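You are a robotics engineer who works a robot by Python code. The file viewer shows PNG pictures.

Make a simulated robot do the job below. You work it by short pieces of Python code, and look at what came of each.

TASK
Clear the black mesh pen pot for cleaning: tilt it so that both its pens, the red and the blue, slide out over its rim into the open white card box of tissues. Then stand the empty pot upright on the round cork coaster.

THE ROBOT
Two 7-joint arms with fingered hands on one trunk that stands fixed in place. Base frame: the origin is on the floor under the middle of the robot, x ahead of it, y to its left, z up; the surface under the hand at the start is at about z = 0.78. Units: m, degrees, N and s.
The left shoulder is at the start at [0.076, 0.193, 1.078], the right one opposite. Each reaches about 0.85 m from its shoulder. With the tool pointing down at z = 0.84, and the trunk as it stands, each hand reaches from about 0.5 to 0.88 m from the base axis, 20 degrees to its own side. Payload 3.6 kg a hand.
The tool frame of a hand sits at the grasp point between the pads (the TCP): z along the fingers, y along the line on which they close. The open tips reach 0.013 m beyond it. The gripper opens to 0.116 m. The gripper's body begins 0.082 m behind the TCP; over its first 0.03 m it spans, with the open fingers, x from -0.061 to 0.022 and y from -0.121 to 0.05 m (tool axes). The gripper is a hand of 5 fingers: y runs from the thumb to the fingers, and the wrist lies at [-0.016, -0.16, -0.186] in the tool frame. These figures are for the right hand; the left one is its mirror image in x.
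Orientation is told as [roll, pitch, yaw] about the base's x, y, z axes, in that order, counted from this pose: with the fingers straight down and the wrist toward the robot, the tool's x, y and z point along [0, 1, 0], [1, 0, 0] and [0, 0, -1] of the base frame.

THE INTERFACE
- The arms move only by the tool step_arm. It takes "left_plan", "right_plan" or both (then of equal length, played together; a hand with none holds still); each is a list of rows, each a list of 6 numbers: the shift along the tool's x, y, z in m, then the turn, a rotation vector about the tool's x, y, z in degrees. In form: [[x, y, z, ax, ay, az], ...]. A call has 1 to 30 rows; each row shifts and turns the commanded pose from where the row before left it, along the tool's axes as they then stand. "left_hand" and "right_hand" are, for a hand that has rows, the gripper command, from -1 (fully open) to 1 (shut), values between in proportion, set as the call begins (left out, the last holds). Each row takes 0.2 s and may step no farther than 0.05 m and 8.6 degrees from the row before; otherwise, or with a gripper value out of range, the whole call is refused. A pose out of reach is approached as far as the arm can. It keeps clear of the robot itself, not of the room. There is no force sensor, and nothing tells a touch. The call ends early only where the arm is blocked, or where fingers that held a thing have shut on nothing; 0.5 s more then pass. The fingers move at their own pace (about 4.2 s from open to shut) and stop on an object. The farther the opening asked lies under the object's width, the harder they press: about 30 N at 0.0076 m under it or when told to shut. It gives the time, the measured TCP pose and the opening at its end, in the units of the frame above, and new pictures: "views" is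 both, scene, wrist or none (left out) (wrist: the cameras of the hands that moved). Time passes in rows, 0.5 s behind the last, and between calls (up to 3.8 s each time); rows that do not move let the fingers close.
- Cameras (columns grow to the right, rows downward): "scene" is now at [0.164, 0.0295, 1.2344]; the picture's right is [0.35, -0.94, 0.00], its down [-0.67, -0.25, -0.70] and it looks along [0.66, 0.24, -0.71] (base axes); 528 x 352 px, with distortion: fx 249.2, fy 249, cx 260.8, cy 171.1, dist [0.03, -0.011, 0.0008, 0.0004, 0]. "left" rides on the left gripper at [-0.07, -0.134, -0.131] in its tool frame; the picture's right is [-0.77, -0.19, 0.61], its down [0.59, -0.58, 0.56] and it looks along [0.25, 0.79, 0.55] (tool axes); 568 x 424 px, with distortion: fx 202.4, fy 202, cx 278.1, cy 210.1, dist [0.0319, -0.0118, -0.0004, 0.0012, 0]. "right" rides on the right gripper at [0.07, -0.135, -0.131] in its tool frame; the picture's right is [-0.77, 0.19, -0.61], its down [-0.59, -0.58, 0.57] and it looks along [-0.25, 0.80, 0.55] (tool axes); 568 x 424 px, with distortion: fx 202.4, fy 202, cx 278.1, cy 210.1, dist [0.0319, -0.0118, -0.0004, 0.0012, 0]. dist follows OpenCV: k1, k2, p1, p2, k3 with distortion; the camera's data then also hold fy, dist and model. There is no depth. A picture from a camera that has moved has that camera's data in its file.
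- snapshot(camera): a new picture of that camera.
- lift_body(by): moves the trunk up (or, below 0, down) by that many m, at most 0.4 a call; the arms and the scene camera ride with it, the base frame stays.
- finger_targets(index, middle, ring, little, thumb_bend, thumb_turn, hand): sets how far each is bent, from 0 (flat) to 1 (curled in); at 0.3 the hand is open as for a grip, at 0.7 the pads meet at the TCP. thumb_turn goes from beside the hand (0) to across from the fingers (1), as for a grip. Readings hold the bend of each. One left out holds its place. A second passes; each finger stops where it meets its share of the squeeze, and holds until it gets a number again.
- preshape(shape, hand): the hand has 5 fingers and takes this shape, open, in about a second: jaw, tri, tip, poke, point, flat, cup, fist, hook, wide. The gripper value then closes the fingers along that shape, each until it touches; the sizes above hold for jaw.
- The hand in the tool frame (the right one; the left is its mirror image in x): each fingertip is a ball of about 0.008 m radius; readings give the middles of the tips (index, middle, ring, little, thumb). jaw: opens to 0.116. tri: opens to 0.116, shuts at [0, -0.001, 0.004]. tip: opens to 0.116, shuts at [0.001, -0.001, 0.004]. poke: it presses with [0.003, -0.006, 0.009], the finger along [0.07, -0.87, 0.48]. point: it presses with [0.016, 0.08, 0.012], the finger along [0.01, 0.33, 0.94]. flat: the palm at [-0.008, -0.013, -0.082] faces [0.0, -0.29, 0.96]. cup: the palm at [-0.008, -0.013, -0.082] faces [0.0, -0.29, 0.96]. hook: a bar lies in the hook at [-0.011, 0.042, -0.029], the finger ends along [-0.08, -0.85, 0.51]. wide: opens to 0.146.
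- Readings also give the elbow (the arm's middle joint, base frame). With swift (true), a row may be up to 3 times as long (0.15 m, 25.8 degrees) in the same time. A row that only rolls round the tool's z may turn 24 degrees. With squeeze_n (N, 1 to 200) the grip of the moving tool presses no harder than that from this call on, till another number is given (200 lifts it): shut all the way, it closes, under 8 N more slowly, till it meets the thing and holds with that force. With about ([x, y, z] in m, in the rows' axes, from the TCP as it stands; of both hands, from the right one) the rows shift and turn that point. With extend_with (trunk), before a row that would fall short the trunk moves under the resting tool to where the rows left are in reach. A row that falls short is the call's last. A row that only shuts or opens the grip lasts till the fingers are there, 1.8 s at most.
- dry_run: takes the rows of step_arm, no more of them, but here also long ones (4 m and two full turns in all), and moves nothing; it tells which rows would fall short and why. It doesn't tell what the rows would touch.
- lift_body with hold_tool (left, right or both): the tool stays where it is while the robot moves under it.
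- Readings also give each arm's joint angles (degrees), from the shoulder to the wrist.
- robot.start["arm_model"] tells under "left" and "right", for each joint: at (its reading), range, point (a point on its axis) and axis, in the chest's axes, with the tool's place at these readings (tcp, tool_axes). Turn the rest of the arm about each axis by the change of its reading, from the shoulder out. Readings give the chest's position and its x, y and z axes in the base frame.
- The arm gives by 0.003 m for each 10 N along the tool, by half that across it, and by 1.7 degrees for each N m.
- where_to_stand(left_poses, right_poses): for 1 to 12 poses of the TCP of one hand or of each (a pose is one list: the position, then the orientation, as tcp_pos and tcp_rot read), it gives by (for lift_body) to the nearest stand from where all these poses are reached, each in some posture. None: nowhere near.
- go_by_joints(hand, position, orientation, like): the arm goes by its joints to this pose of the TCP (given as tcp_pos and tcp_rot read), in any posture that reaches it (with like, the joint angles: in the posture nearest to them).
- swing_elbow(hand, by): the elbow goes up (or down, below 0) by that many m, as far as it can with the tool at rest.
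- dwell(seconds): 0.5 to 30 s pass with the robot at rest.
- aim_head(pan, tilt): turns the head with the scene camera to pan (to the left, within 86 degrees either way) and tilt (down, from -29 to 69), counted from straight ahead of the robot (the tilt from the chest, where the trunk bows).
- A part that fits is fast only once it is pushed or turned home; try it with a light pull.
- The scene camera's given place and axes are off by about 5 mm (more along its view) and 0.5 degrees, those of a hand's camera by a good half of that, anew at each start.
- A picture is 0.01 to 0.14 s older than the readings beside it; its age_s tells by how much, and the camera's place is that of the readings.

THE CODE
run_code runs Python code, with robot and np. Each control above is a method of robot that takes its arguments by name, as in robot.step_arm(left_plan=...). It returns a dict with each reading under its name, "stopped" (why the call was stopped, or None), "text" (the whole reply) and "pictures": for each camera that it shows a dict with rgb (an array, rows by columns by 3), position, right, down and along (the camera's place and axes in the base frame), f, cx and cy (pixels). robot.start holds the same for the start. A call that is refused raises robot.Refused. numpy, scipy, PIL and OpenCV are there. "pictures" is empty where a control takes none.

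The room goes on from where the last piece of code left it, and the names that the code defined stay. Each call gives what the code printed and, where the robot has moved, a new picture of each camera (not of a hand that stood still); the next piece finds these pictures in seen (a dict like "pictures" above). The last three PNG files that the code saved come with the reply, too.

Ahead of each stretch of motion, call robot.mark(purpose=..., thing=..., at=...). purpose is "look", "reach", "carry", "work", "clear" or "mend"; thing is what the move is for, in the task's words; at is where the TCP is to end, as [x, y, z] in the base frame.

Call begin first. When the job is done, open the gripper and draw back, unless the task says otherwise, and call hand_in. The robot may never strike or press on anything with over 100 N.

Request:
begin()

```text
The code runs in /workdir/runs/start0.
time: 0.0
left_tcp_pos: [0.4011, 0.4458, 1.1021]
left_tcp_rot: [0.0, 0.0, 0.0]
left_finger_gap: 0.1161
left_shape: jaw
left_bend: [0.3, 0.3, 0.3, 0.3, 0.3, 0.98]
left_fingertips: [[-0.0092, 0.0667, 0.0042], [0.0097, 0.0653, 0.0046], [0.0277, 0.0659, -0.0003], [0.0447, 0.0665, -0.0207], [-0.0001, -0.0678, 0.0046]]
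left_joint angles: [2.0, 79.9, 65.4, 113.5, 87.6, -99.8, 14.6]
left_elbow: [0.0894, 0.5015, 1.0478]
right_tcp_pos: [0.5991, 0.0051, 1.1167]
right_tcp_rot: [0.0, 0.0, 0.0]
right_finger_gap: 0.116
right_shape: jaw
right_bend: [0.3, 0.3, 0.3, 0.3, 0.3, 0.98]
right_fingertips: [[0.0086, 0.0662, 0.0051], [-0.0094, 0.066, 0.0047], [-0.0281, 0.0661, -0.0003], [-0.0439, 0.0667, -0.02], [0.0001, -0.0671, 0.0042]]
right_joint angles: [119.2, 50.7, -68.5, 100.0, -110.0, 89.6, -104.8]
right_elbow: [0.3652, -0.2838, 1.2391]
trunk travel left (down, up): [-0.274, 0.488]
chest position: [0.0553, 0.0006, 1.0816]
chest axes: [[0.9825, 0.0003, -0.1864], [-0.0004, 1.0, -0.0003], [0.1864, 0.0004, 0.9825]]
head pan, tilt: [20.3, 45.3]
at 0 s; pictures: scene, right, left
```

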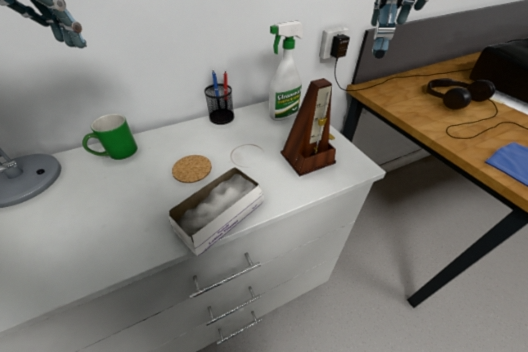

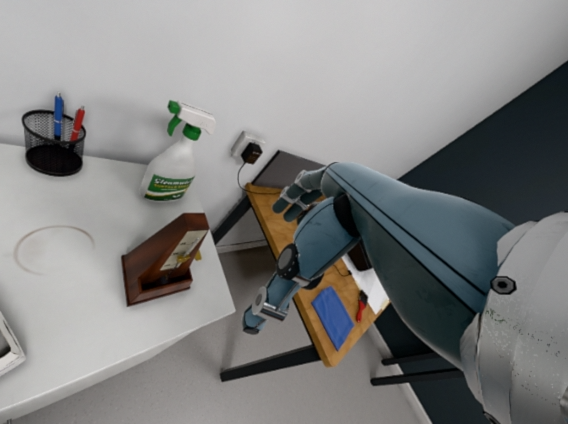

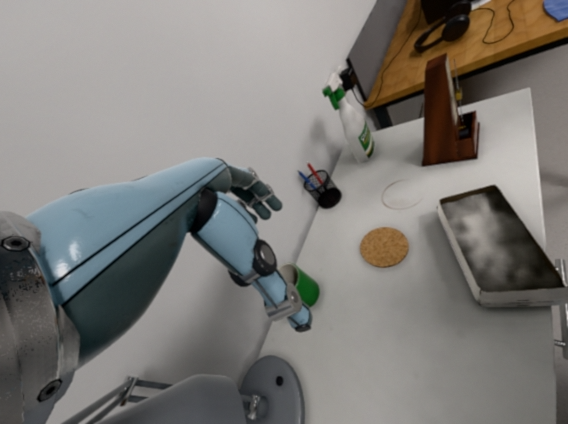

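```python
import cv2, json
from PIL import Image
S=robot.start
print(S.keys())
for k,p in S['pictures'].items():
    print(k,{a:(b if a!='rgb' else b.shape) for a,b in p.items()})
print(json.dumps(S['arm_model'],default=lambda o:np.array(o).tolist()))
def crop(p,box,s,name):
    im=Image.fromarray(p['rgb']).crop(box); im=im.resize((im.width*s,im.height*s),Image.BICUBIC); im.save(name)
P0=S['pictures']
crop(P0['scene'],(140,50,360,270),5,'a.png')
crop(P0['right'],(0,70,240,320),5,'b.png')
crop(P0['left'],(280,130,568,330),4,'c.png')
```

```text
dict_keys(['stopped', 'text', 'time', 'left_tcp_pos', 'left_tcp_rot', 'left_finger_gap', 'left_shape', 'left_bend', 'left_fingertips', 'left_joint angles', 'left_elbow', 'right_tcp_pos', 'right_tcp_rot', 'right_finger_gap', 'right_shape', 'right_bend', 'right_fingertips', 'right_joint angles', 'right_elbow', 'trunk travel left (down, up)', 'chest position', 'chest axes', 'head pan, tilt', 'pictures', 'arm_model'])
scene {'position': array([0.164 , 0.0295, 1.2344]), 'right': array([ 3.478e-01, -9.376e-01,  2.000e-04]), 'down': array([-0.6666, -0.2474, -0.7032]), 'along': array([ 0.6594,  0.2444, -0.711 ]), 'f': 249.2, 'cx': 260.8, 'cy': 171.1, 'fy': 249.0, 'dist': array([ 0.03  , -0.011 ,  0.0008,  0.0004,  0.    ]), 'model': 'radial', 'age_s': 0.028, 'rgb': (352, 528, 3)}
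right {'position': array([0.4652, 0.0752, 1.2484]), 'right': array([ 0.1878, -0.7688,  0.6112]), 'down': array([-0.5764, -0.5902, -0.5653]), 'along': array([ 0.7953, -0.2461, -0.554 ]), 'f': 202.4, 'cx': 278.1, 'cy': 210.1, 'fy': 202.0, 'dist': array([ 0.0319, -0.0118, -0.0004,  0.0012,  0.    ]), 'model': 'radial', 'age_s': 0.053, 'rgb': (424, 568, 3)}
left {'position': array([0.2666, 0.3754, 1.2324]), 'right': array([-0.1839, -0.7699, -0.6111]), 'down': array([-0.5785,  0.5875, -0.5658]), 'along': array([ 0.7947,  0.2495, -0.5534]), 'f': 202.4, 'cx': 278.1, 'cy': 210.1, 'fy': 202.0, 'dist': array([ 0.0319, -0.0118, -0.0004,  0.0012,  0.    ]), 'model': 'radial', 'age_s': 0.05, 'rgb': (424, 568, 3)}
{"left": {"at": [1.97, 79.86, 65.39, 113.47, 87.62, -99.79, 14.62], "range": [[-66.0, 170.0], [-23.0, 147.0], [-147.0, 147.0], [2.0, 144.0], [-164.0, 164.0], [-115.0, 115.0], [-172.0, 172.0]], "point": [[0.0196, 0.1242, 0.0001], [0.0203, 0.1923, 0.0001], [0.0218, 0.2844, -0.0163], [0.0365, 0.5039, -0.0281], [0.0737, 0.5091, 0.061], [0.1422, 0.4603, 0.2378], [0.1892, 0.4603, 0.2093]], "axis": [[0.0002, -0.9552, -0.2958], [0.9994, -0.0101, 0.0331], [-0.0158, -0.9844, 0.1754], [0.9215, -0.0824, -0.3797], [-0.3498, 0.2493, -0.903], [-0.1307, -0.9675, -0.2165], [-0.8547, -0.0007, 0.5191]], "slides": [false, false, false, false, false, false, false], "tcp": [0.3342, 0.4442, 0.0846], "tool_axes": [[-0.0004, 1.0, 0.0008], [0.9825, 0.0002, 0.1862], [0.1862, 0.0008, -0.9825]]}, "right": {"at": [119.25, 50.65, -68.47, 100.03, -109.96, 89.64, -104.78], "range": [[-66.0, 170.0], [-23.0, 147.0], [-147.0, 147.0], [2.0, 144.0], [-164.0, 164.0], [-115.0, 115.0], [-172.0, 172.0]], "point": [[0.0196, -0.1249, 0.0], [0.0372, -0.1841, 0.0286], [0.1053, -0.2222, 0.0803], [0.272, -0.2844, 0.2102],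 [0.3069, -0.2023, 0.2475], [0.3338, -0.013, 0.2897], [0.3808, -0.0129, 0.2611]], "axis": [[0.0, -0.9554, 0.2952], [0.4889, -0.2576, -0.8335], [0.7277, -0.4064, 0.5525], [-0.6313, -0.0821, 0.7712], [0.1373, 0.9669, 0.2153], [-0.5019, 0.2553, -0.8264], [0.8548, 0.0007, -0.519]], "slides": [false, false, false, false, false, false, false], "tcp": [0.5258, 0.0034, 0.1364], "tool_axes": [[-0.0005, 1.0, 0.0004], [0.9825, 0.0004, 0.1863], [0.1863, 0.0005, -0.9825]]}}
at 0 s; pictures: a.png, b.png, c.png
```

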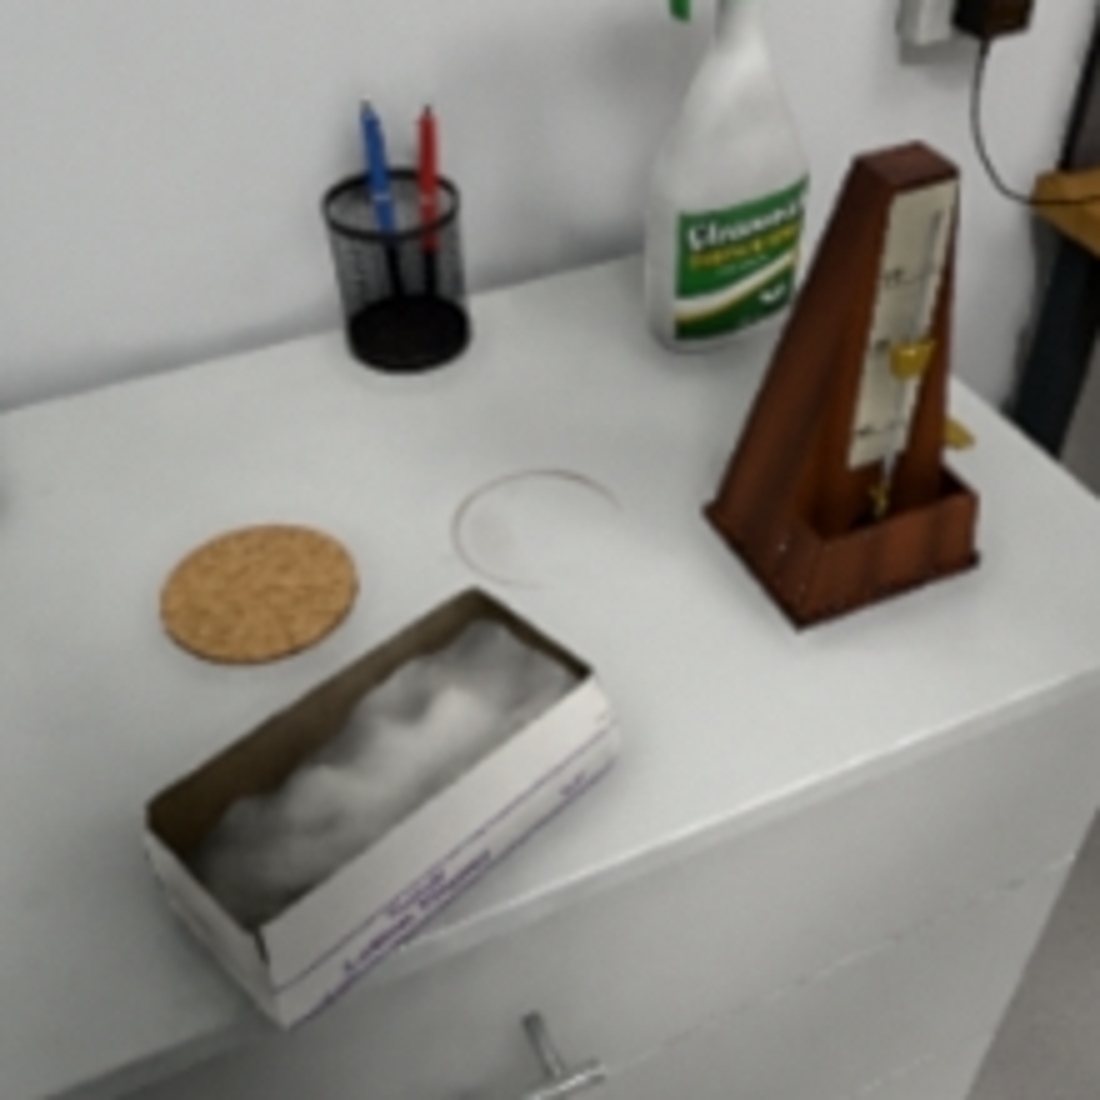

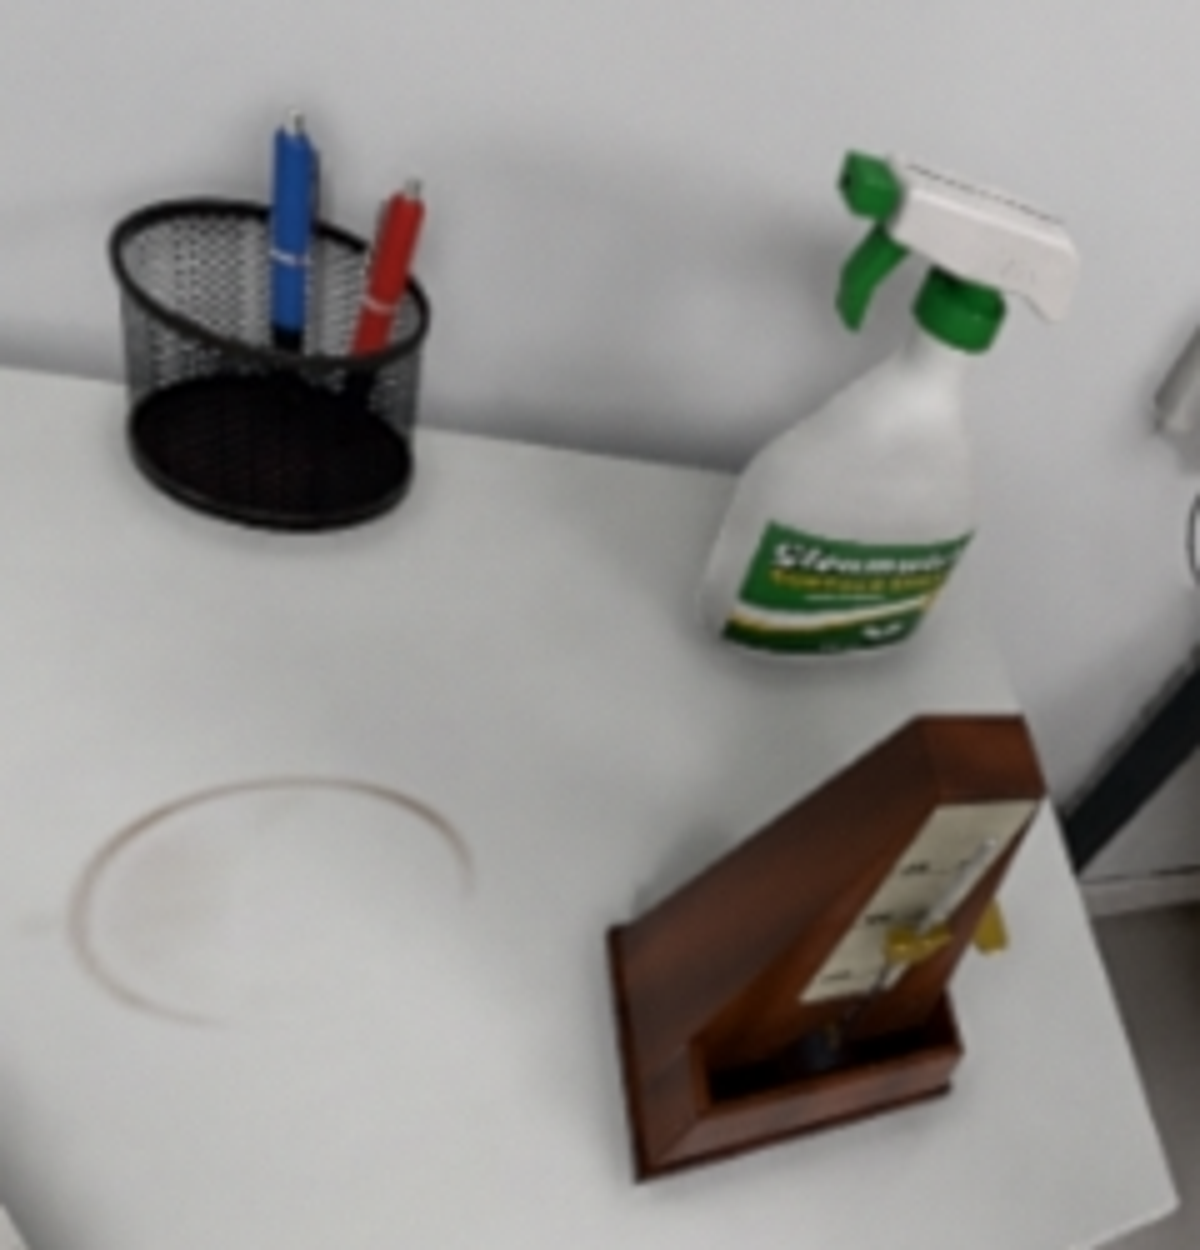

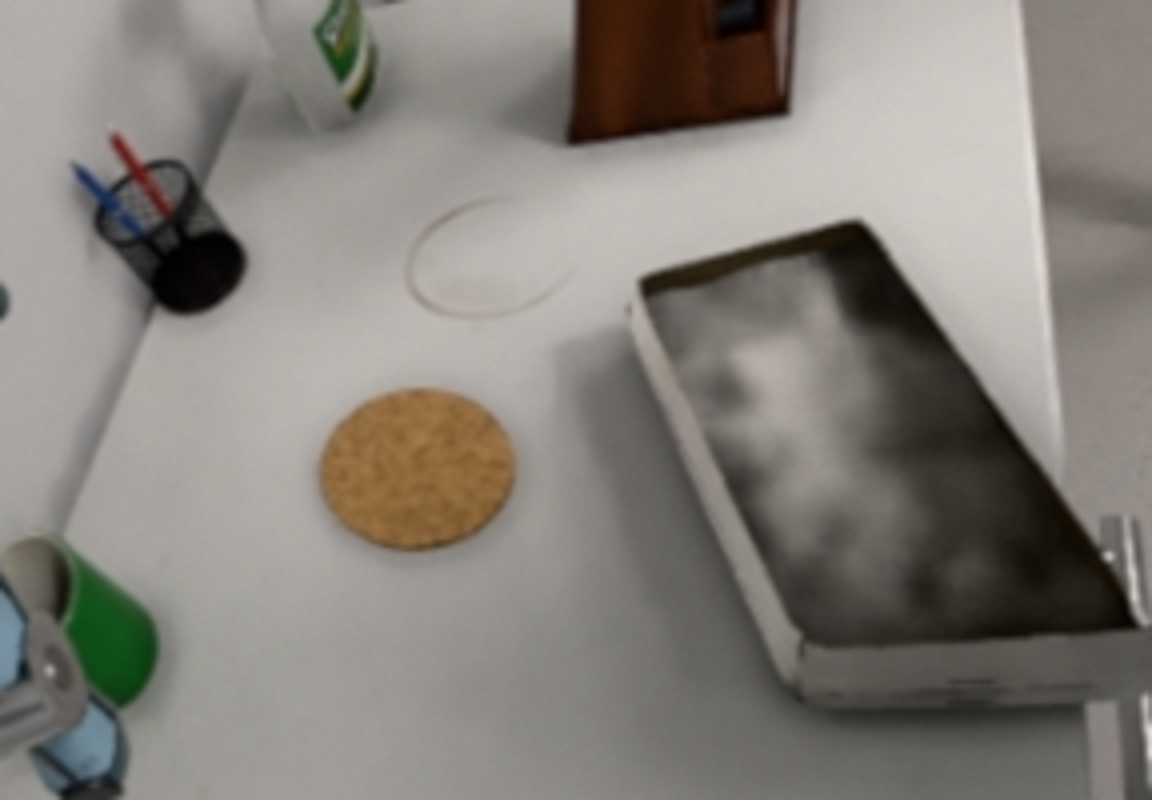

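```python
np.set_printoptions(precision=4,suppress=True,linewidth=160)
def KD(p): return np.array([[p['f'],0,p['cx']],[0,p['fy'],p['cy']],[0,0,1.]]),np.array(p['dist'],float)
def Rc(p): return np.array([p['right'],p['down'],p['along']],float)
def ray(p,uv):
    K,D=KD(p); n=cv2.undistortPoints(np.array([[uv]],float),K,D)[0,0]
    d=Rc(p).T@np.array([n[0],n[1],1]); return np.array(p['position'],float),d/np.linalg.norm(d)
def proj(p,X):
    K,D=KD(p); X=np.atleast_2d(X); Xc=(X-p['position'])@Rc(p).T
    return cv2.projectPoints(Xc,np.zeros(3),np.zeros(3),K,D)[0][:,0]
def onz(p,uv,z):
    o,d=ray(p,uv); return o+d*(z-o[2])/d[2]
def tri(obs):
    A=np.zeros((3,3));b=np.zeros(3)
    for p,uv in obs:
        o,d=ray(p,uv);M=np.eye(3)-np.outer(d,d);A+=M;b+=M@o
    X=np.linalg.solve(A,b)
    return X,[np.round(proj(p,X)[0]-uv,1) for p,uv in obs]
sc=lambda u,v:(P0['scene'],np.array([140+u/5-.5,50+v/5-.5]))
ri=lambda u,v:(P0['right'],np.array([0+u/5-.5,70+v/5-.5]))
le=lambda u,v:(P0['left'],np.array([280+u/4-.5,130+v/4-.5]))
pts={'bluetop':[sc(366,100),ri(295,112),le(72,163)],
'redtop':[sc(429,103),ri(414,180),le(111,126)],
'potbase':[sc(408,331),ri(272,450),le(200,272)],
'potrim':[sc(391,202),ri(270,283),le(145,202)],
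'coaster':[sc(259,592),le(417,467)],
'met_bl':[sc(703,513),ri(608,928),le(569,143)],
'met_fl':[sc(798,630),ri(637,1183),le(789,113)],
'boxA':[sc(474,587),le(637,279)],
'boxB':[sc(594,673),le(862,219)],
'boxC':[sc(260,932),le(1140,628)],
'boxD':[sc(146,812),le(803,643)],
'boxDlow':[sc(168,900),le(803,700)],
'ring':[sc(537,530),ri(275,900),le(495,258)],
'mettop':[sc(888,192),ri(937,803)],
'mettop2':[sc(853,157),ri(920,717)],
'mettop3':[sc(922,142),ri(1022,716)],
}
for k,o in pts.items(): print(k,*tri(o))
for k,o in [('coaster',sc(259,592)),('coaster',le(417,467)),('potbase',sc(408,331)),('potbase',ri(272,450)),('potbase',le(200,272)),('back',sc(0,410)),('back',sc(640,255)),('back',ri(0,368)),('back',ri(730,470)),('front',sc(1100,665)),('front',sc(440,925)),('boxClow',sc(285,1028)),('boxBlow',sc(618,762)),('bottle',sc(690,350)),('bottle',ri(820,660))]:
    print(k,onz(*o,0.78))
```

```text
bluetop [0.8049 0.4134 0.9243] [array([ 1.5, -1.6]), array([-2. , -1.1]), array([0.6, 1.6])]
redtop [0.8092 0.3748 0.9265] [array([ 1.4, -1.6]), array([-1.6, -0.6]), array([0.5, 1.5])]
potbase [0.7749 0.3886 0.7901] [array([ 1.2, -1.4]), array([-1.2, -0.3]), array([0.5, 1.4])]
potrim [0.7729 0.388  0.879 ] [array([ 1.2, -1.2]), array([-1.4, -0.8]), array([0.5, 1.3])]
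coaster [0.5365 0.3563 0.7845] [array([ 1.1, -1.7]), array([1.1, 2.2])]
met_bl [0.6763 0.1605 0.7841] [array([ 0.7, -1.7]), array([-0. ,  0.8]), array([0.4, 1.5])]
met_fl [0.6072 0.0901 0.7826] [array([ 0.3, -1.5]), array([0.6, 0.3]), array([0.9, 1.5])]
boxA [0.5292 0.2272 0.8385] [array([ 1. , -1.9]), array([1.4, 2.3])]
boxB [0.4984 0.157  0.8385] [array([ 1. , -1.8]), array([1.6, 2.2])]
boxC [0.3438 0.2275 0.8316] [array([ 1.3, -1.7]), array([2.4, 3. ])]
boxD [0.3757 0.2971 0.8318] [array([ 1.8, -2.2]), array([2.5, 3.8])]
boxDlow [0.374  0.3014 0.7716] [array([ 2.4, -3. ]), array([3.3, 5.1])]
ring [0.6331 0.2416 0.7823] [array([ 0.8, -1.6]), array([-0.2,  0.7]), array([0.5, 1.6])]
mettop [0.6564 0.088  0.9898] [array([0.5, 0. ]), array([-0.7, -0.3])]
mettop2 [0.6768 0.1074 0.9923] [array([0.5, 0. ]), array([-0.6, -0.3])]
mettop3 [0.6996 0.0838 0.9927] [array([-0.1, -0. ]), array([0.2, 0.1])]
coaster [0.5337 0.3587 0.78  ]
coaster [0.5452 0.3548 0.78  ]
potbase [0.7801 0.3968 0.78  ]
potbase [0.7826 0.394  0.78  ]
potbase [0.7937 0.3875 0.78  ]
back [0.616  0.5879 0.78  ]
back [0.925  0.2863 0.78  ]
back [0.7493 0.4621 0.78  ]
back [0.9241 0.2959 0.78  ]
front [ 0.6327 -0.0539  0.78  ]
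front [0.3907 0.1861 0.78  ]
boxClow [0.3303 0.2225 0.78  ]
boxBlow [0.4944 0.1463 0.78  ]
bottle [0.8236 0.2167 0.78  ]
bottle [0.8479 0.1883 0.78  ]
at 0 s; pictures: none, as the robot has not moved
```

```python
def avg(cam,n=6):
    ps=[robot.snapshot(camera=cam) for i in range(n)]
    q=[(r['pictures'][cam] if 'pictures' in r else r) for r in ps]
    p=dict(q[-1]); p['rgb']=np.mean([a['rgb'].astype(float) for a in q],0).round().astype(np.uint8)
    return p,ps[-1]
PA={}
for c in ['scene','right','left']:
    PA[c],r=avg(c); print(c,PA[c]['position'],r.get('time'))
def cropg(p,box,s,name,gamma=1.0,grid=10,pts=None,lines=None):
    a=(255*(p['rgb']/255.)**gamma).astype(np.uint8)
    im=np.array(Image.fromarray(a).crop(box).resize(((box[2]-box[0])*s,(box[3]-box[1])*s),Image.LANCZOS)).copy()
    T=lambda uv:(int(round((uv[0]+.5-box[0])*s)),int(round((uv[1]+.5-box[1])*s)))
    if lines is not None:
        for L in lines:
            uv=proj(p,L)
            for i in range(len(uv)-1): cv2.line(im,T(uv[i]),T(uv[i+1]),(0,255,0),1,cv2.LINE_AA)
    if pts is not None:
        for uv in proj(p,pts): cv2.circle(im,T(uv),3,(255,0,255),-1)
    if name: Image.fromarray(im).save(name)
    return im
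cropg(PA['scene'],(300,10,400,110),10,'a.png',.7)
cropg(PA['right'],(200,110,300,210),10,'b.png',.7)
cropg(PA['scene'],(160,145,280,265),10,'c.png',.8)
```

```text
scene [0.164  0.0295 1.2344] None
right [0.4652 0.0752 1.2484] None
left [0.2666 0.3754 1.2324] None
at 0 s; pictures: a.png, b.png, c.png
```

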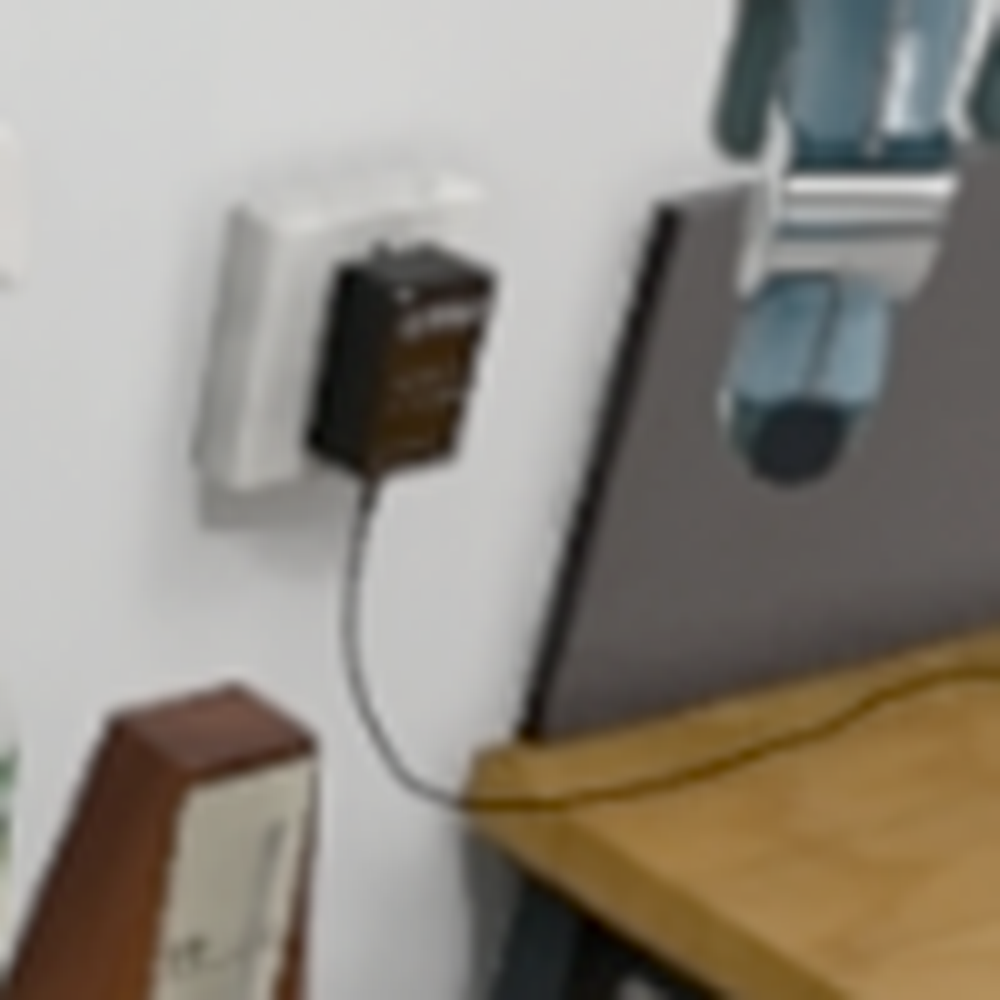

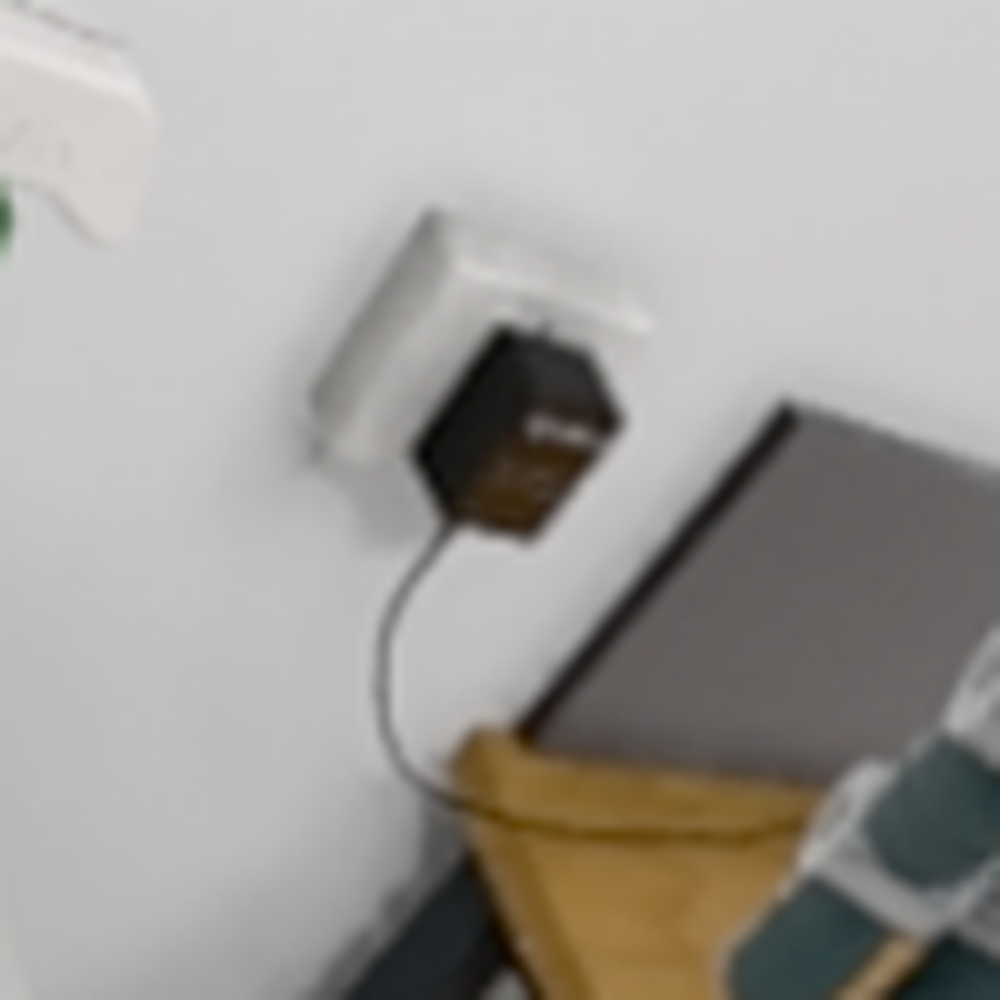

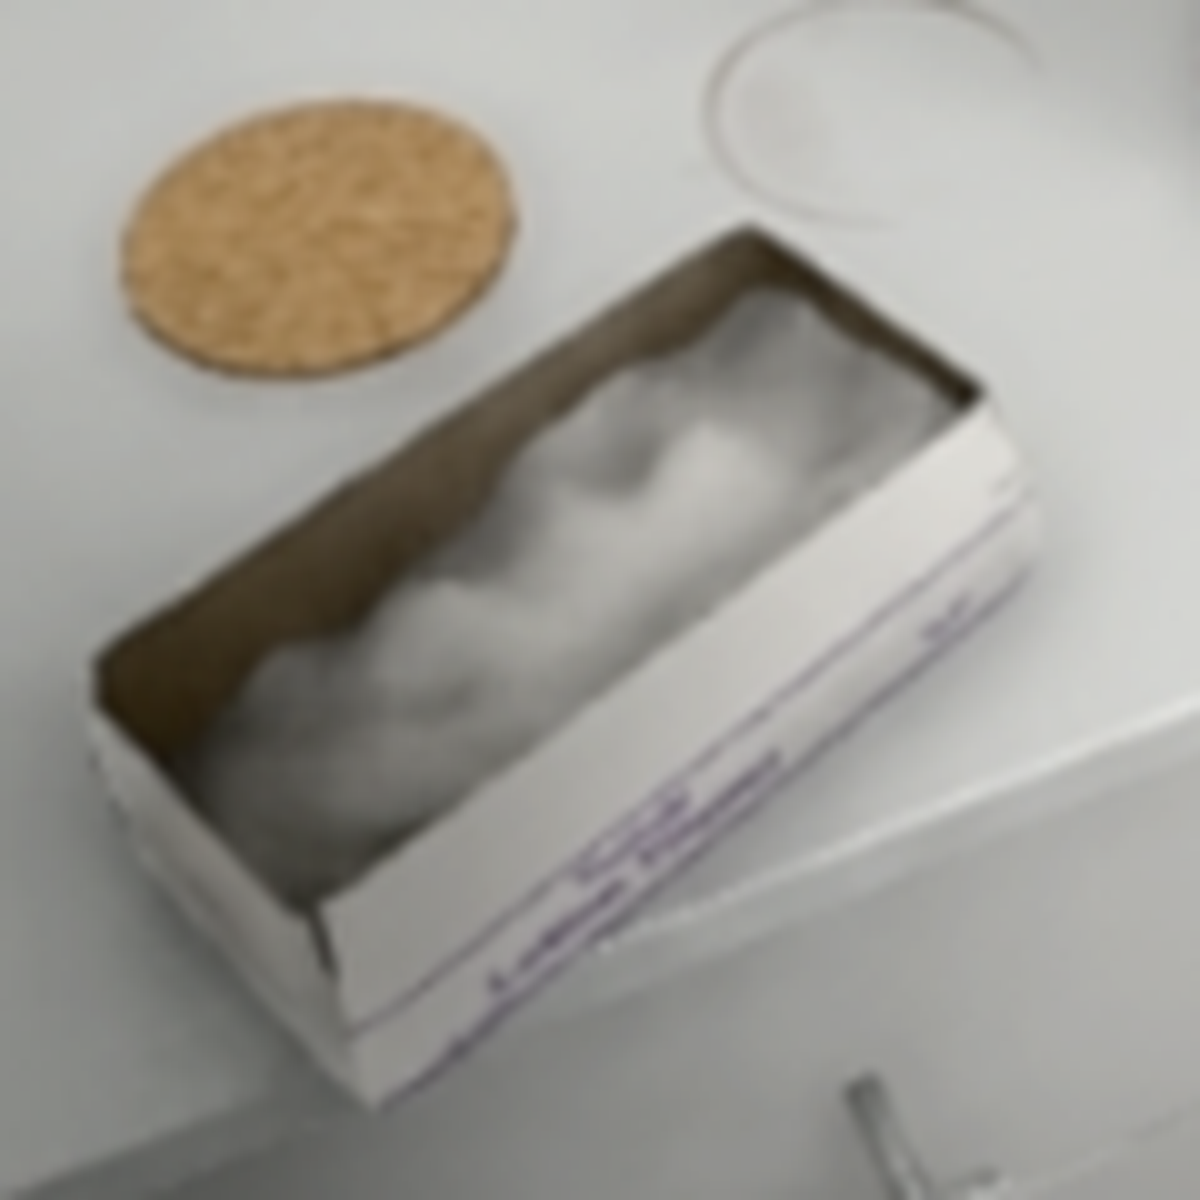

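```python
cropg(PA['left'],(420,170,568,320),8,'a.png',.6)
cropg(PA['left'],(290,40,490,220),6,'b.png',.7)
cropg(PA['scene'],(0,60,260,260),5,'c.png',.7)
```

```text
at 0 s; pictures: a.png, b.png, c.png
```

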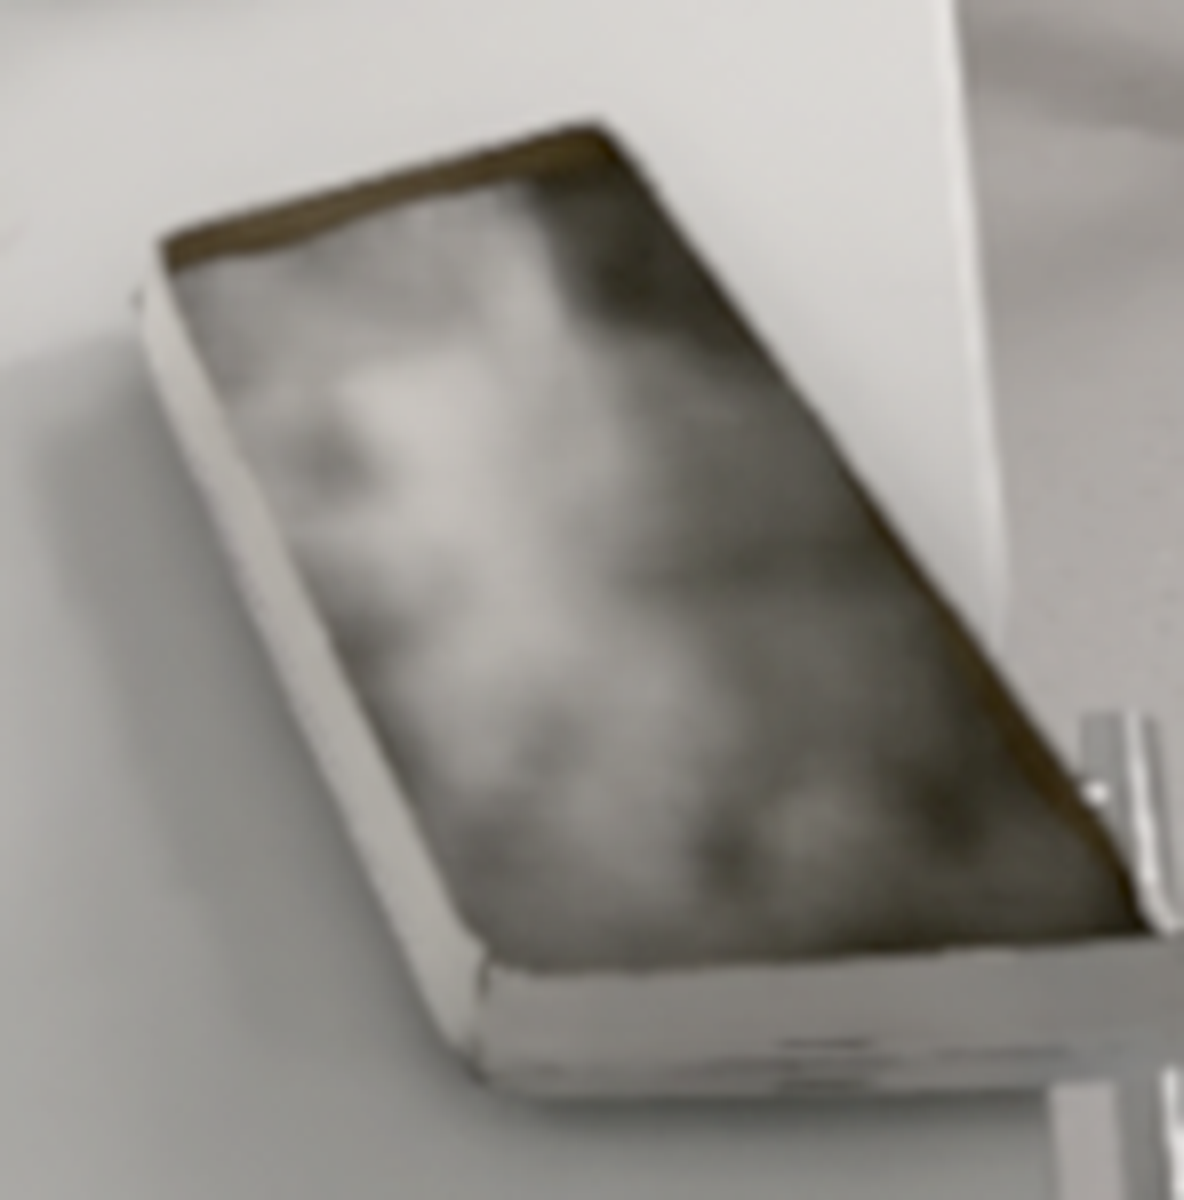

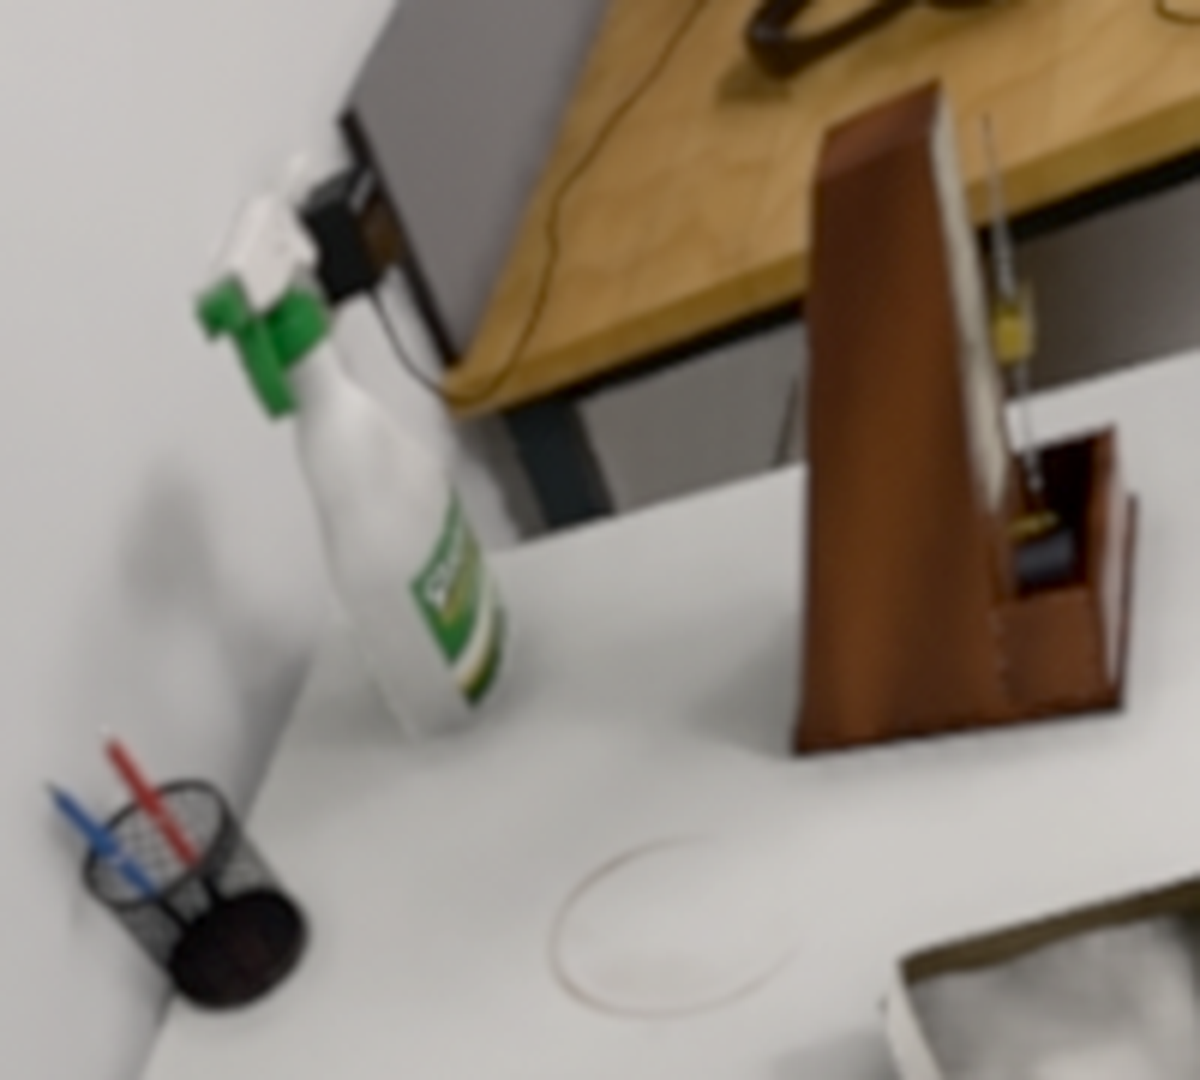

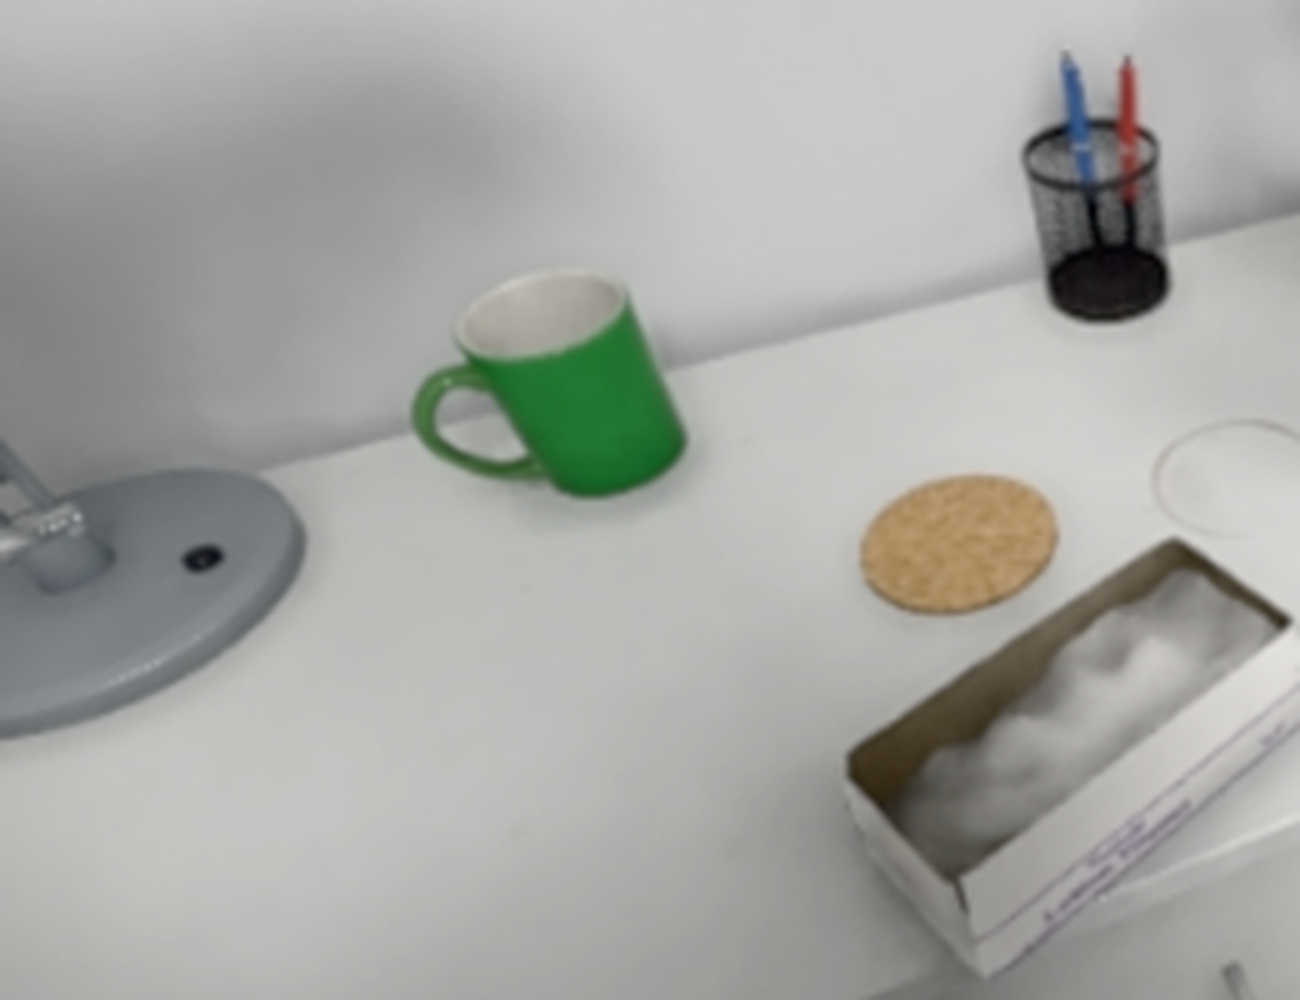

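```python
from scipy.spatial.transform import Rotation as Ro, Slerp
from scipy.optimize import least_squares
def C(cam,x0,y0,s): return lambda u,v:(cam,np.array([x0+u/s-.5,y0+v/s-.5]))
s1=C('scene',140,50,5);r1=C('right',0,70,5);l1=C('left',280,130,4)
s2=C('scene',300,10,10);r2=C('right',200,110,10);s3=C('scene',160,145,10)
l2=C('left',420,170,8);l3=C('left',290,40,6);s4=C('scene',0,60,5)
obs={'bluetop':[s1(366,100),r1(295,112),l3(48,785)],
'redtop':[s1(429,103),r1(414,180),l3(105,728)],
'potbase':[s1(408,331),r1(272,450),l3(238,948)],
'potrim':[s1(391,202),r1(270,283),l3(156,842)],
'coaster':[s3(319,238),l1(417,467)],
'met_bl':[s1(703,515),r1(608,930),l3(794,755)],
'met_fl':[s1(798,630),r1(637,1183),l3(1123,711)],
'met_fr':[s1(979,558),r1(951,1090),l3(1137,497)],
'boxA':[s3(750,224),l2(160,241)],
'boxB':[s3(988,390),l2(600,119)],
'boxC':[s3(318,915),l2(1155,930)],
'boxD':[s3(92,680),l2(487,958)],
'mettop':[s2(180,792),r1(937,803),l3(932,135)],
'mettop2':[s2(108,718),r1(920,717),l3(817,185)],
'mettop3':[s2(238,682),r1(1022,716),l3(826,130)],
'mettop4':[s2(318,748),r1(1046,797),l3(938,80)],
'panel_top':[s2(660,203),r2(786,398),l3(342,116)],
'panel_bot':[s2(530,738),r2(522,738),l3(454,368)],
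'cable':[s2(370,482),r2(452,525),l3(372,290)],
'plugll':[s2(308,440),r2(413,455),l3(330,305)],
'sock_tl':[s2(235,205),r2(432,208)],
'sock_bl':[s2(195,462),r2(310,405)],
}
cams=['scene','right','left']
def adj(p,e):
    q=dict(p);R=Ro.from_rotvec(e[3:]).as_matrix()@Rc(p)  # rotation in camera axes
    q['right'],q['down'],q['along']=R;q['position']=p['position']+Rc(p).T@e[:3];return q
keys=list(obs)
X0=np.array([tri([(PA[c],uv) for c,uv in obs[k]])[0] for k in keys])
sig={'scene':np.r_[.004,.004,.007,[np.radians(.45)]*3],'right':np.r_[.0025,.0025,.004,[np.radians(.3)]*3],'left':np.r_[.0025,.0025,.004,[np.radians(.3)]*3]}
def res(v):
    E=dict(zip(cams,v[:18].reshape(3,6)));X=v[18:].reshape(-1,3);Q={c:adj(PA[c],E[c]) for c in cams};r=[]
    for k,x in zip(keys,X):
        for c,uv in obs[k]: r+=list((proj(Q[c],x)[0]-uv)/.4)
    for c in cams: r+=list(E[c]/sig[c])
    return np.array(r)
sol=least_squares(res,np.r_[np.zeros(18),X0.ravel()],loss='soft_l1',x_scale=.01)
E=dict(zip(cams,sol.x[:18].reshape(3,6)));XX=dict(zip(keys,sol.x[18:].reshape(-1,3)));Q={c:adj(PA[c],E[c]) for c in cams}
for c in cams: print(c,E[c][:3],np.degrees(E[c][3:]))
for k in keys: print(k,XX[k],[np.round(proj(Q[c],XX[k])[0]-uv,1) for c,uv in obs[k]])
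oz=lambda o,z:onz(Q[o[0]],o[1],z)
for k,o in [('back',s4(262,468)),('back',s4(1300,212)),('back',r1(0,368)),('back',r1(730,470)),('back',l3(143,1075)),('back',l3(310,660)),('front',s1(1100,665)),('front',s1(440,925)),('boxClow',s3(375,1108)),('boxBlow',s3(1030,575)),('mug',s4(615,448)),('lamp',s4(70,590)),('bottle',s1(690,350)),('bottle',l3(420,735))]:
    print(k,oz(o,0.78))
```

```text
scene [ 0.0006 -0.0042  0.0052] [-0.0146 -0.0593 -0.6517]
right [ 0.0014 -0.0004 -0.0019] [-0.0437 -0.0824 -0.0187]
left [0.0011 0.0027 0.0005] [ 0.1913  0.0285 -0.0238]
bluetop [0.8105 0.4151 0.9215] [array([ 0.1, -0.2]), array([-0. ,  0.1]), array([-0. ,  0.1])]
redtop [0.8149 0.3764 0.924 ] [array([-0. , -0.4]), array([-0. ,  0.2]), array([-0. ,  0.1])]
potbase [0.7797 0.3905 0.7868] [array([0.1, 0.1]), array([-0. , -0.1]), array([0., 0.])]
potrim [0.7771 0.3894 0.8767] [array([-0.1,  0.2]), array([ 0.1, -0.1]), array([ 0.1, -0.1])]
coaster [0.5384 0.3572 0.7837] [array([ 0., -0.]), array([0., 0.])]
met_bl [0.6785 0.1607 0.7809] [array([ 0.2, -0.5]), array([-0. ,  0.4]), array([-0.2,  0.1])]
met_fl [0.6087 0.0909 0.7799] [array([-0.1,  0.1]), array([ 0. , -0.1]), array([ 0.1, -0. ])]
met_fr [0.6874 0.0128 0.7849] [array([ 0.3, -0.1]), array([-0.1,  0.1]), array([-0.1, -0. ])]
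boxA [0.5299 0.2278 0.838 ] [array([-0.1,  0.2]), array([-0.1, -0.1])]
boxB [0.4998 0.159  0.8389] [array([-0.1,  0.2]), array([-0. , -0.1])]
boxC [0.3451 0.2297 0.8349] [array([-0.2,  0.3]), array([-0. , -0.2])]
boxD [0.3773 0.2977 0.8357] [array([ 0.3, -1. ]), array([0.1, 0.4])]
mettop [0.656  0.0864 0.9922] [array([ 0.1, -1. ]), array([0., 0.]), array([0.2, 0.4])]
mettop2 [0.6776 0.1059 0.9927] [array([0. , 0.1]), array([-0.1,  0.3]), array([-0.4, -0.2])]
mettop3 [0.7016 0.0835 0.9925] [array([-0.2,  0.4]), array([ 0.1, -0. ]), array([-0.1, -0.2])]
mettop4 [0.6813 0.0629 0.9912] [array([-0.1,  0. ]), array([ 0.1, -0.6]), array([0.5, 0.1])]
panel_top [1.2209 0.0189 0.9492] [array([-0.1, -0. ]), array([-0.1,  0.7]), array([-0.5, -0.2])]
panel_bot [1.2262 0.0133 0.7494] [array([-0. ,  0.1]), array([-0.,  0.]), array([-0.1, -0.1])]
cable [1.0882 0.0892 0.8934] [array([-0.1,  0. ]), array([ 0.2, -0.5]), array([0.4, 0.2])]
plugll [1.0929 0.1129 0.9026] [array([-0.1,  0.1]), array([ 0.2, -0.5]), array([0.4, 0.1])]
sock_tl [1.0968 0.1506 0.9713] [array([-0.1, -0. ]), array([0.1, 0. ])]
sock_bl [1.0876 0.1484 0.8935] [array([0.2, 0. ]), array([-0.1, -0.1])]
back [0.4667 0.7507 0.78  ]
back [0.9132 0.3076 0.78  ]
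back [0.7506 0.4633 0.78  ]
back [0.9266 0.2963 0.78  ]
back [0.7487 0.4702 0.78  ]
back [0.9751 0.2505 0.78  ]
front [ 0.6349 -0.0527  0.78  ]
front [0.3974 0.189  0.78  ]
boxClow [0.3374 0.2249 0.78  ]
boxBlow [0.4996 0.1494 0.78  ]
mug [0.5445 0.5816 0.78  ]
lamp [0.3669 0.758  0.78  ]
bottle [0.8292 0.2154 0.78  ]
bottle [0.8442 0.2453 0.78  ]
at 0 s; pictures: none, as the robot has not moved
```

```python
def circ(c,r,n=48,ax=np.array([0,0,1.])):
    ax=ax/np.linalg.norm(ax);u=np.cross(ax,[.3,.5,.1]);u/=np.linalg.norm(u);v=np.cross(ax,u)
    t=np.linspace(0,2*np.pi,n+1);return np.array(c)+r*(np.outer(np.cos(t),u)+np.outer(np.sin(t),v))
rimobs=[r1(116,250),r1(150,212),r1(210,206),r1(340,238),r1(424,312),r1(400,350),r1(320,362),r1(230,345),r1(150,300),s4(1026,157),s4(1156,148),s4(1090,184),s4(1100,123),l3(88,870),l3(190,784),l3(222,805),l3(125,901)]
def fitc(ob,c0,Qs,fixz=None):
    def f(v):
        z=v[2] if fixz is None else fixz
        return [np.linalg.norm(onz(Qs[c],uv,z)[:2]-v[:2])-v[3] for c,uv in ob]
    s=least_squares(f,np.r_[c0,.04]);return s.x,s.fun
print('rim',*fitc(rimobs,XX['potrim'],Q))
print('base',*fitc([r1(128,440),r1(170,495),r1(240,525),r1(310,532),r1(380,515),r1(413,470),s4(1050,295),s4(1100,320),s4(1150,308),s4(1169,280),l3(309,930),l3(280,985),l3(220,1009),l3(178,988)],XX['potbase'],Q))
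print('coaster',*fitc([s3(122,262),s3(200,140),s3(350,98),s3(480,140),s3(518,212),s3(440,325),s3(285,375),s3(160,335),le(0,0) and l1(320,470),l1(420,388),l1(514,465),l1(415,547),l1(350,412),l1(487,520)],XX['coaster'],Q))
A,B,Cc,D=[XX['box'+k] for k in 'ABCD']
def onwall(o,p,q):
    n=np.cross(q-p,[0,0,1]);O,d=ray(Q[o[0]],o[1]);return O+d*((p-O)@n)/(d@n)
for o in [s3(750,295),s3(680,350),s3(610,375),s3(520,450),s3(440,540),s3(350,630),s3(270,650),s3(190,760)]: print('AD',onwall(o,A,D))
for o in [l2(175,272),l2(290,245),l2(400,205),l2(520,182),l2(600,165),s3(800,298),s3(860,350),s3(940,400)]: print('AB',onwall(o,A,B))
for a,b in [(s3(705,430),l2(400,365)),(s3(610,470),l2(325,460)),(s3(500,540),l2(365,640)),(s3(450,695),l2(540,740)),(s3(440,600),l2(430,690))]:
    print(tri([(Q[a[0]],a[1]),(Q[b[0]],b[1])]))
AM=S['arm_model']['left']
CH=np.array(S['chest position']);CR=np.array(S['chest axes']).T
qa=np.array(AM['at']);JP=np.array(AM['point']);JA=np.array(AM['axis']);JA/=np.linalg.norm(JA,axis=1)[:,None];RNG=np.array(AM['range'])
def rot(ax,deg):
    a=np.radians(deg);x,y,z=ax;K=np.array([[0,-z,y],[z,0,-x],[-y,x,0]]);return np.eye(3)+np.sin(a)*K+(1-np.cos(a))*K@K
TA=Ro.from_matrix(np.array(AM['tool_axes']).T).as_matrix()
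def fk(q,dz=0):
    R=np.eye(3);t=np.zeros(3);pts=[]
    for i in range(7):
        pts.append(R@JP[i]+t)
        Ri=rot(JA[i],q[i]-qa[i]);t=t+R@(JP[i]-Ri@JP[i]);R=R@Ri
    ch=CH+[0,0,dz]
    return CR@(R@AM['tcp']+t)+ch,CR@R@TA,np.array(pts)@CR.T+ch
R0=np.array([[0,1,0],[1,0,0],[0,0,-1.]]).T
def rpy2R(r): return Ro.from_euler('xyz',r,degrees=True).as_matrix()@R0
def R2rpy(R): return Ro.from_matrix(R@R0.T).as_euler('xyz',degrees=True)
print(fk(qa))
```

```text
rim [0.7811 0.3903 0.8747 0.0385] [ 0.      0.0008  0.0001 -0.001   0.0007  0.0013  0.0016  0.0013 -0.0007  0.0005 -0.0005 -0.0016 -0.0002  0.0007 -0.0008 -0.0012 -0.0009]
base [0.7805 0.3896 0.7838 0.0398] [-0.0003 -0.0001  0.0017  0.002   0.001   0.0017 -0.0002 -0.0003 -0.0016 -0.0023 -0.0017  0.0004 -0.0006  0.0003]
coaster [0.5427 0.3592 0.7831 0.0503] [-0.0005  0.0011 -0.     -0.0015 -0.      0.0003  0.0014 -0.0003 -0.0001  0.0001 -0.     -0.001   0.0007 -0.0003]
AD [0.5281 0.2286 0.8169]
AD [0.5085 0.2376 0.8147]
AD [0.4909 0.2457 0.8216]
AD [0.4674 0.2564 0.8176]
AD [0.446  0.2662 0.8074]
AD [0.4231 0.2767 0.7994]
AD [0.4072 0.284  0.8096]
AD [0.3861 0.2937 0.7944]
AB [0.5295 0.2268 0.8244]
AB [0.5209 0.2072 0.8233]
AB [0.5129 0.189  0.8275]
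AB [0.505  0.1709 0.8244]
AB [0.4999 0.1593 0.8231]
AB [0.5236 0.2134 0.8255]
AB [0.5158 0.1956 0.8224]
AB [0.5056 0.1723 0.825 ]
(array([0.4817, 0.2174, 0.8247]), [array([ 0.2, -0.3]), array([0.2, 0.3])])
(array([0.4766, 0.2385, 0.8111]), [array([ 0.6, -1. ]), array([0.9, 1.3])])
(array([0.451 , 0.2578, 0.8002]), [array([-0.9,  1.3]), array([-1.2, -2. ])])
(array([0.4187, 0.2513, 0.7935]), [array([-0.,  0.]), array([-0. , -0.1])])
(array([0.4323, 0.2597, 0.8047]), [array([-0.2,  0.4]), array([-0.4, -0.6])])
(array([0.3992, 0.4449, 1.1023]), array([[-0.0006,  1.    , -0.0002],
       [ 1.    ,  0.0006,  0.0005],
       [ 0.0005, -0.0002, -1.    ]]), array([[0.0745, 0.1248, 1.078 ],
       [0.0752, 0.1929, 1.0779],
       [0.0736, 0.285 , 1.0614],
       [0.0857, 0.5045, 1.047 ],
       [0.1389, 0.5097, 1.1276],
       [0.2392, 0.461 , 1.2886],
       [0.28  , 0.461 , 1.2518]]))
at 0 s; pictures: none, as the robot has not moved
```

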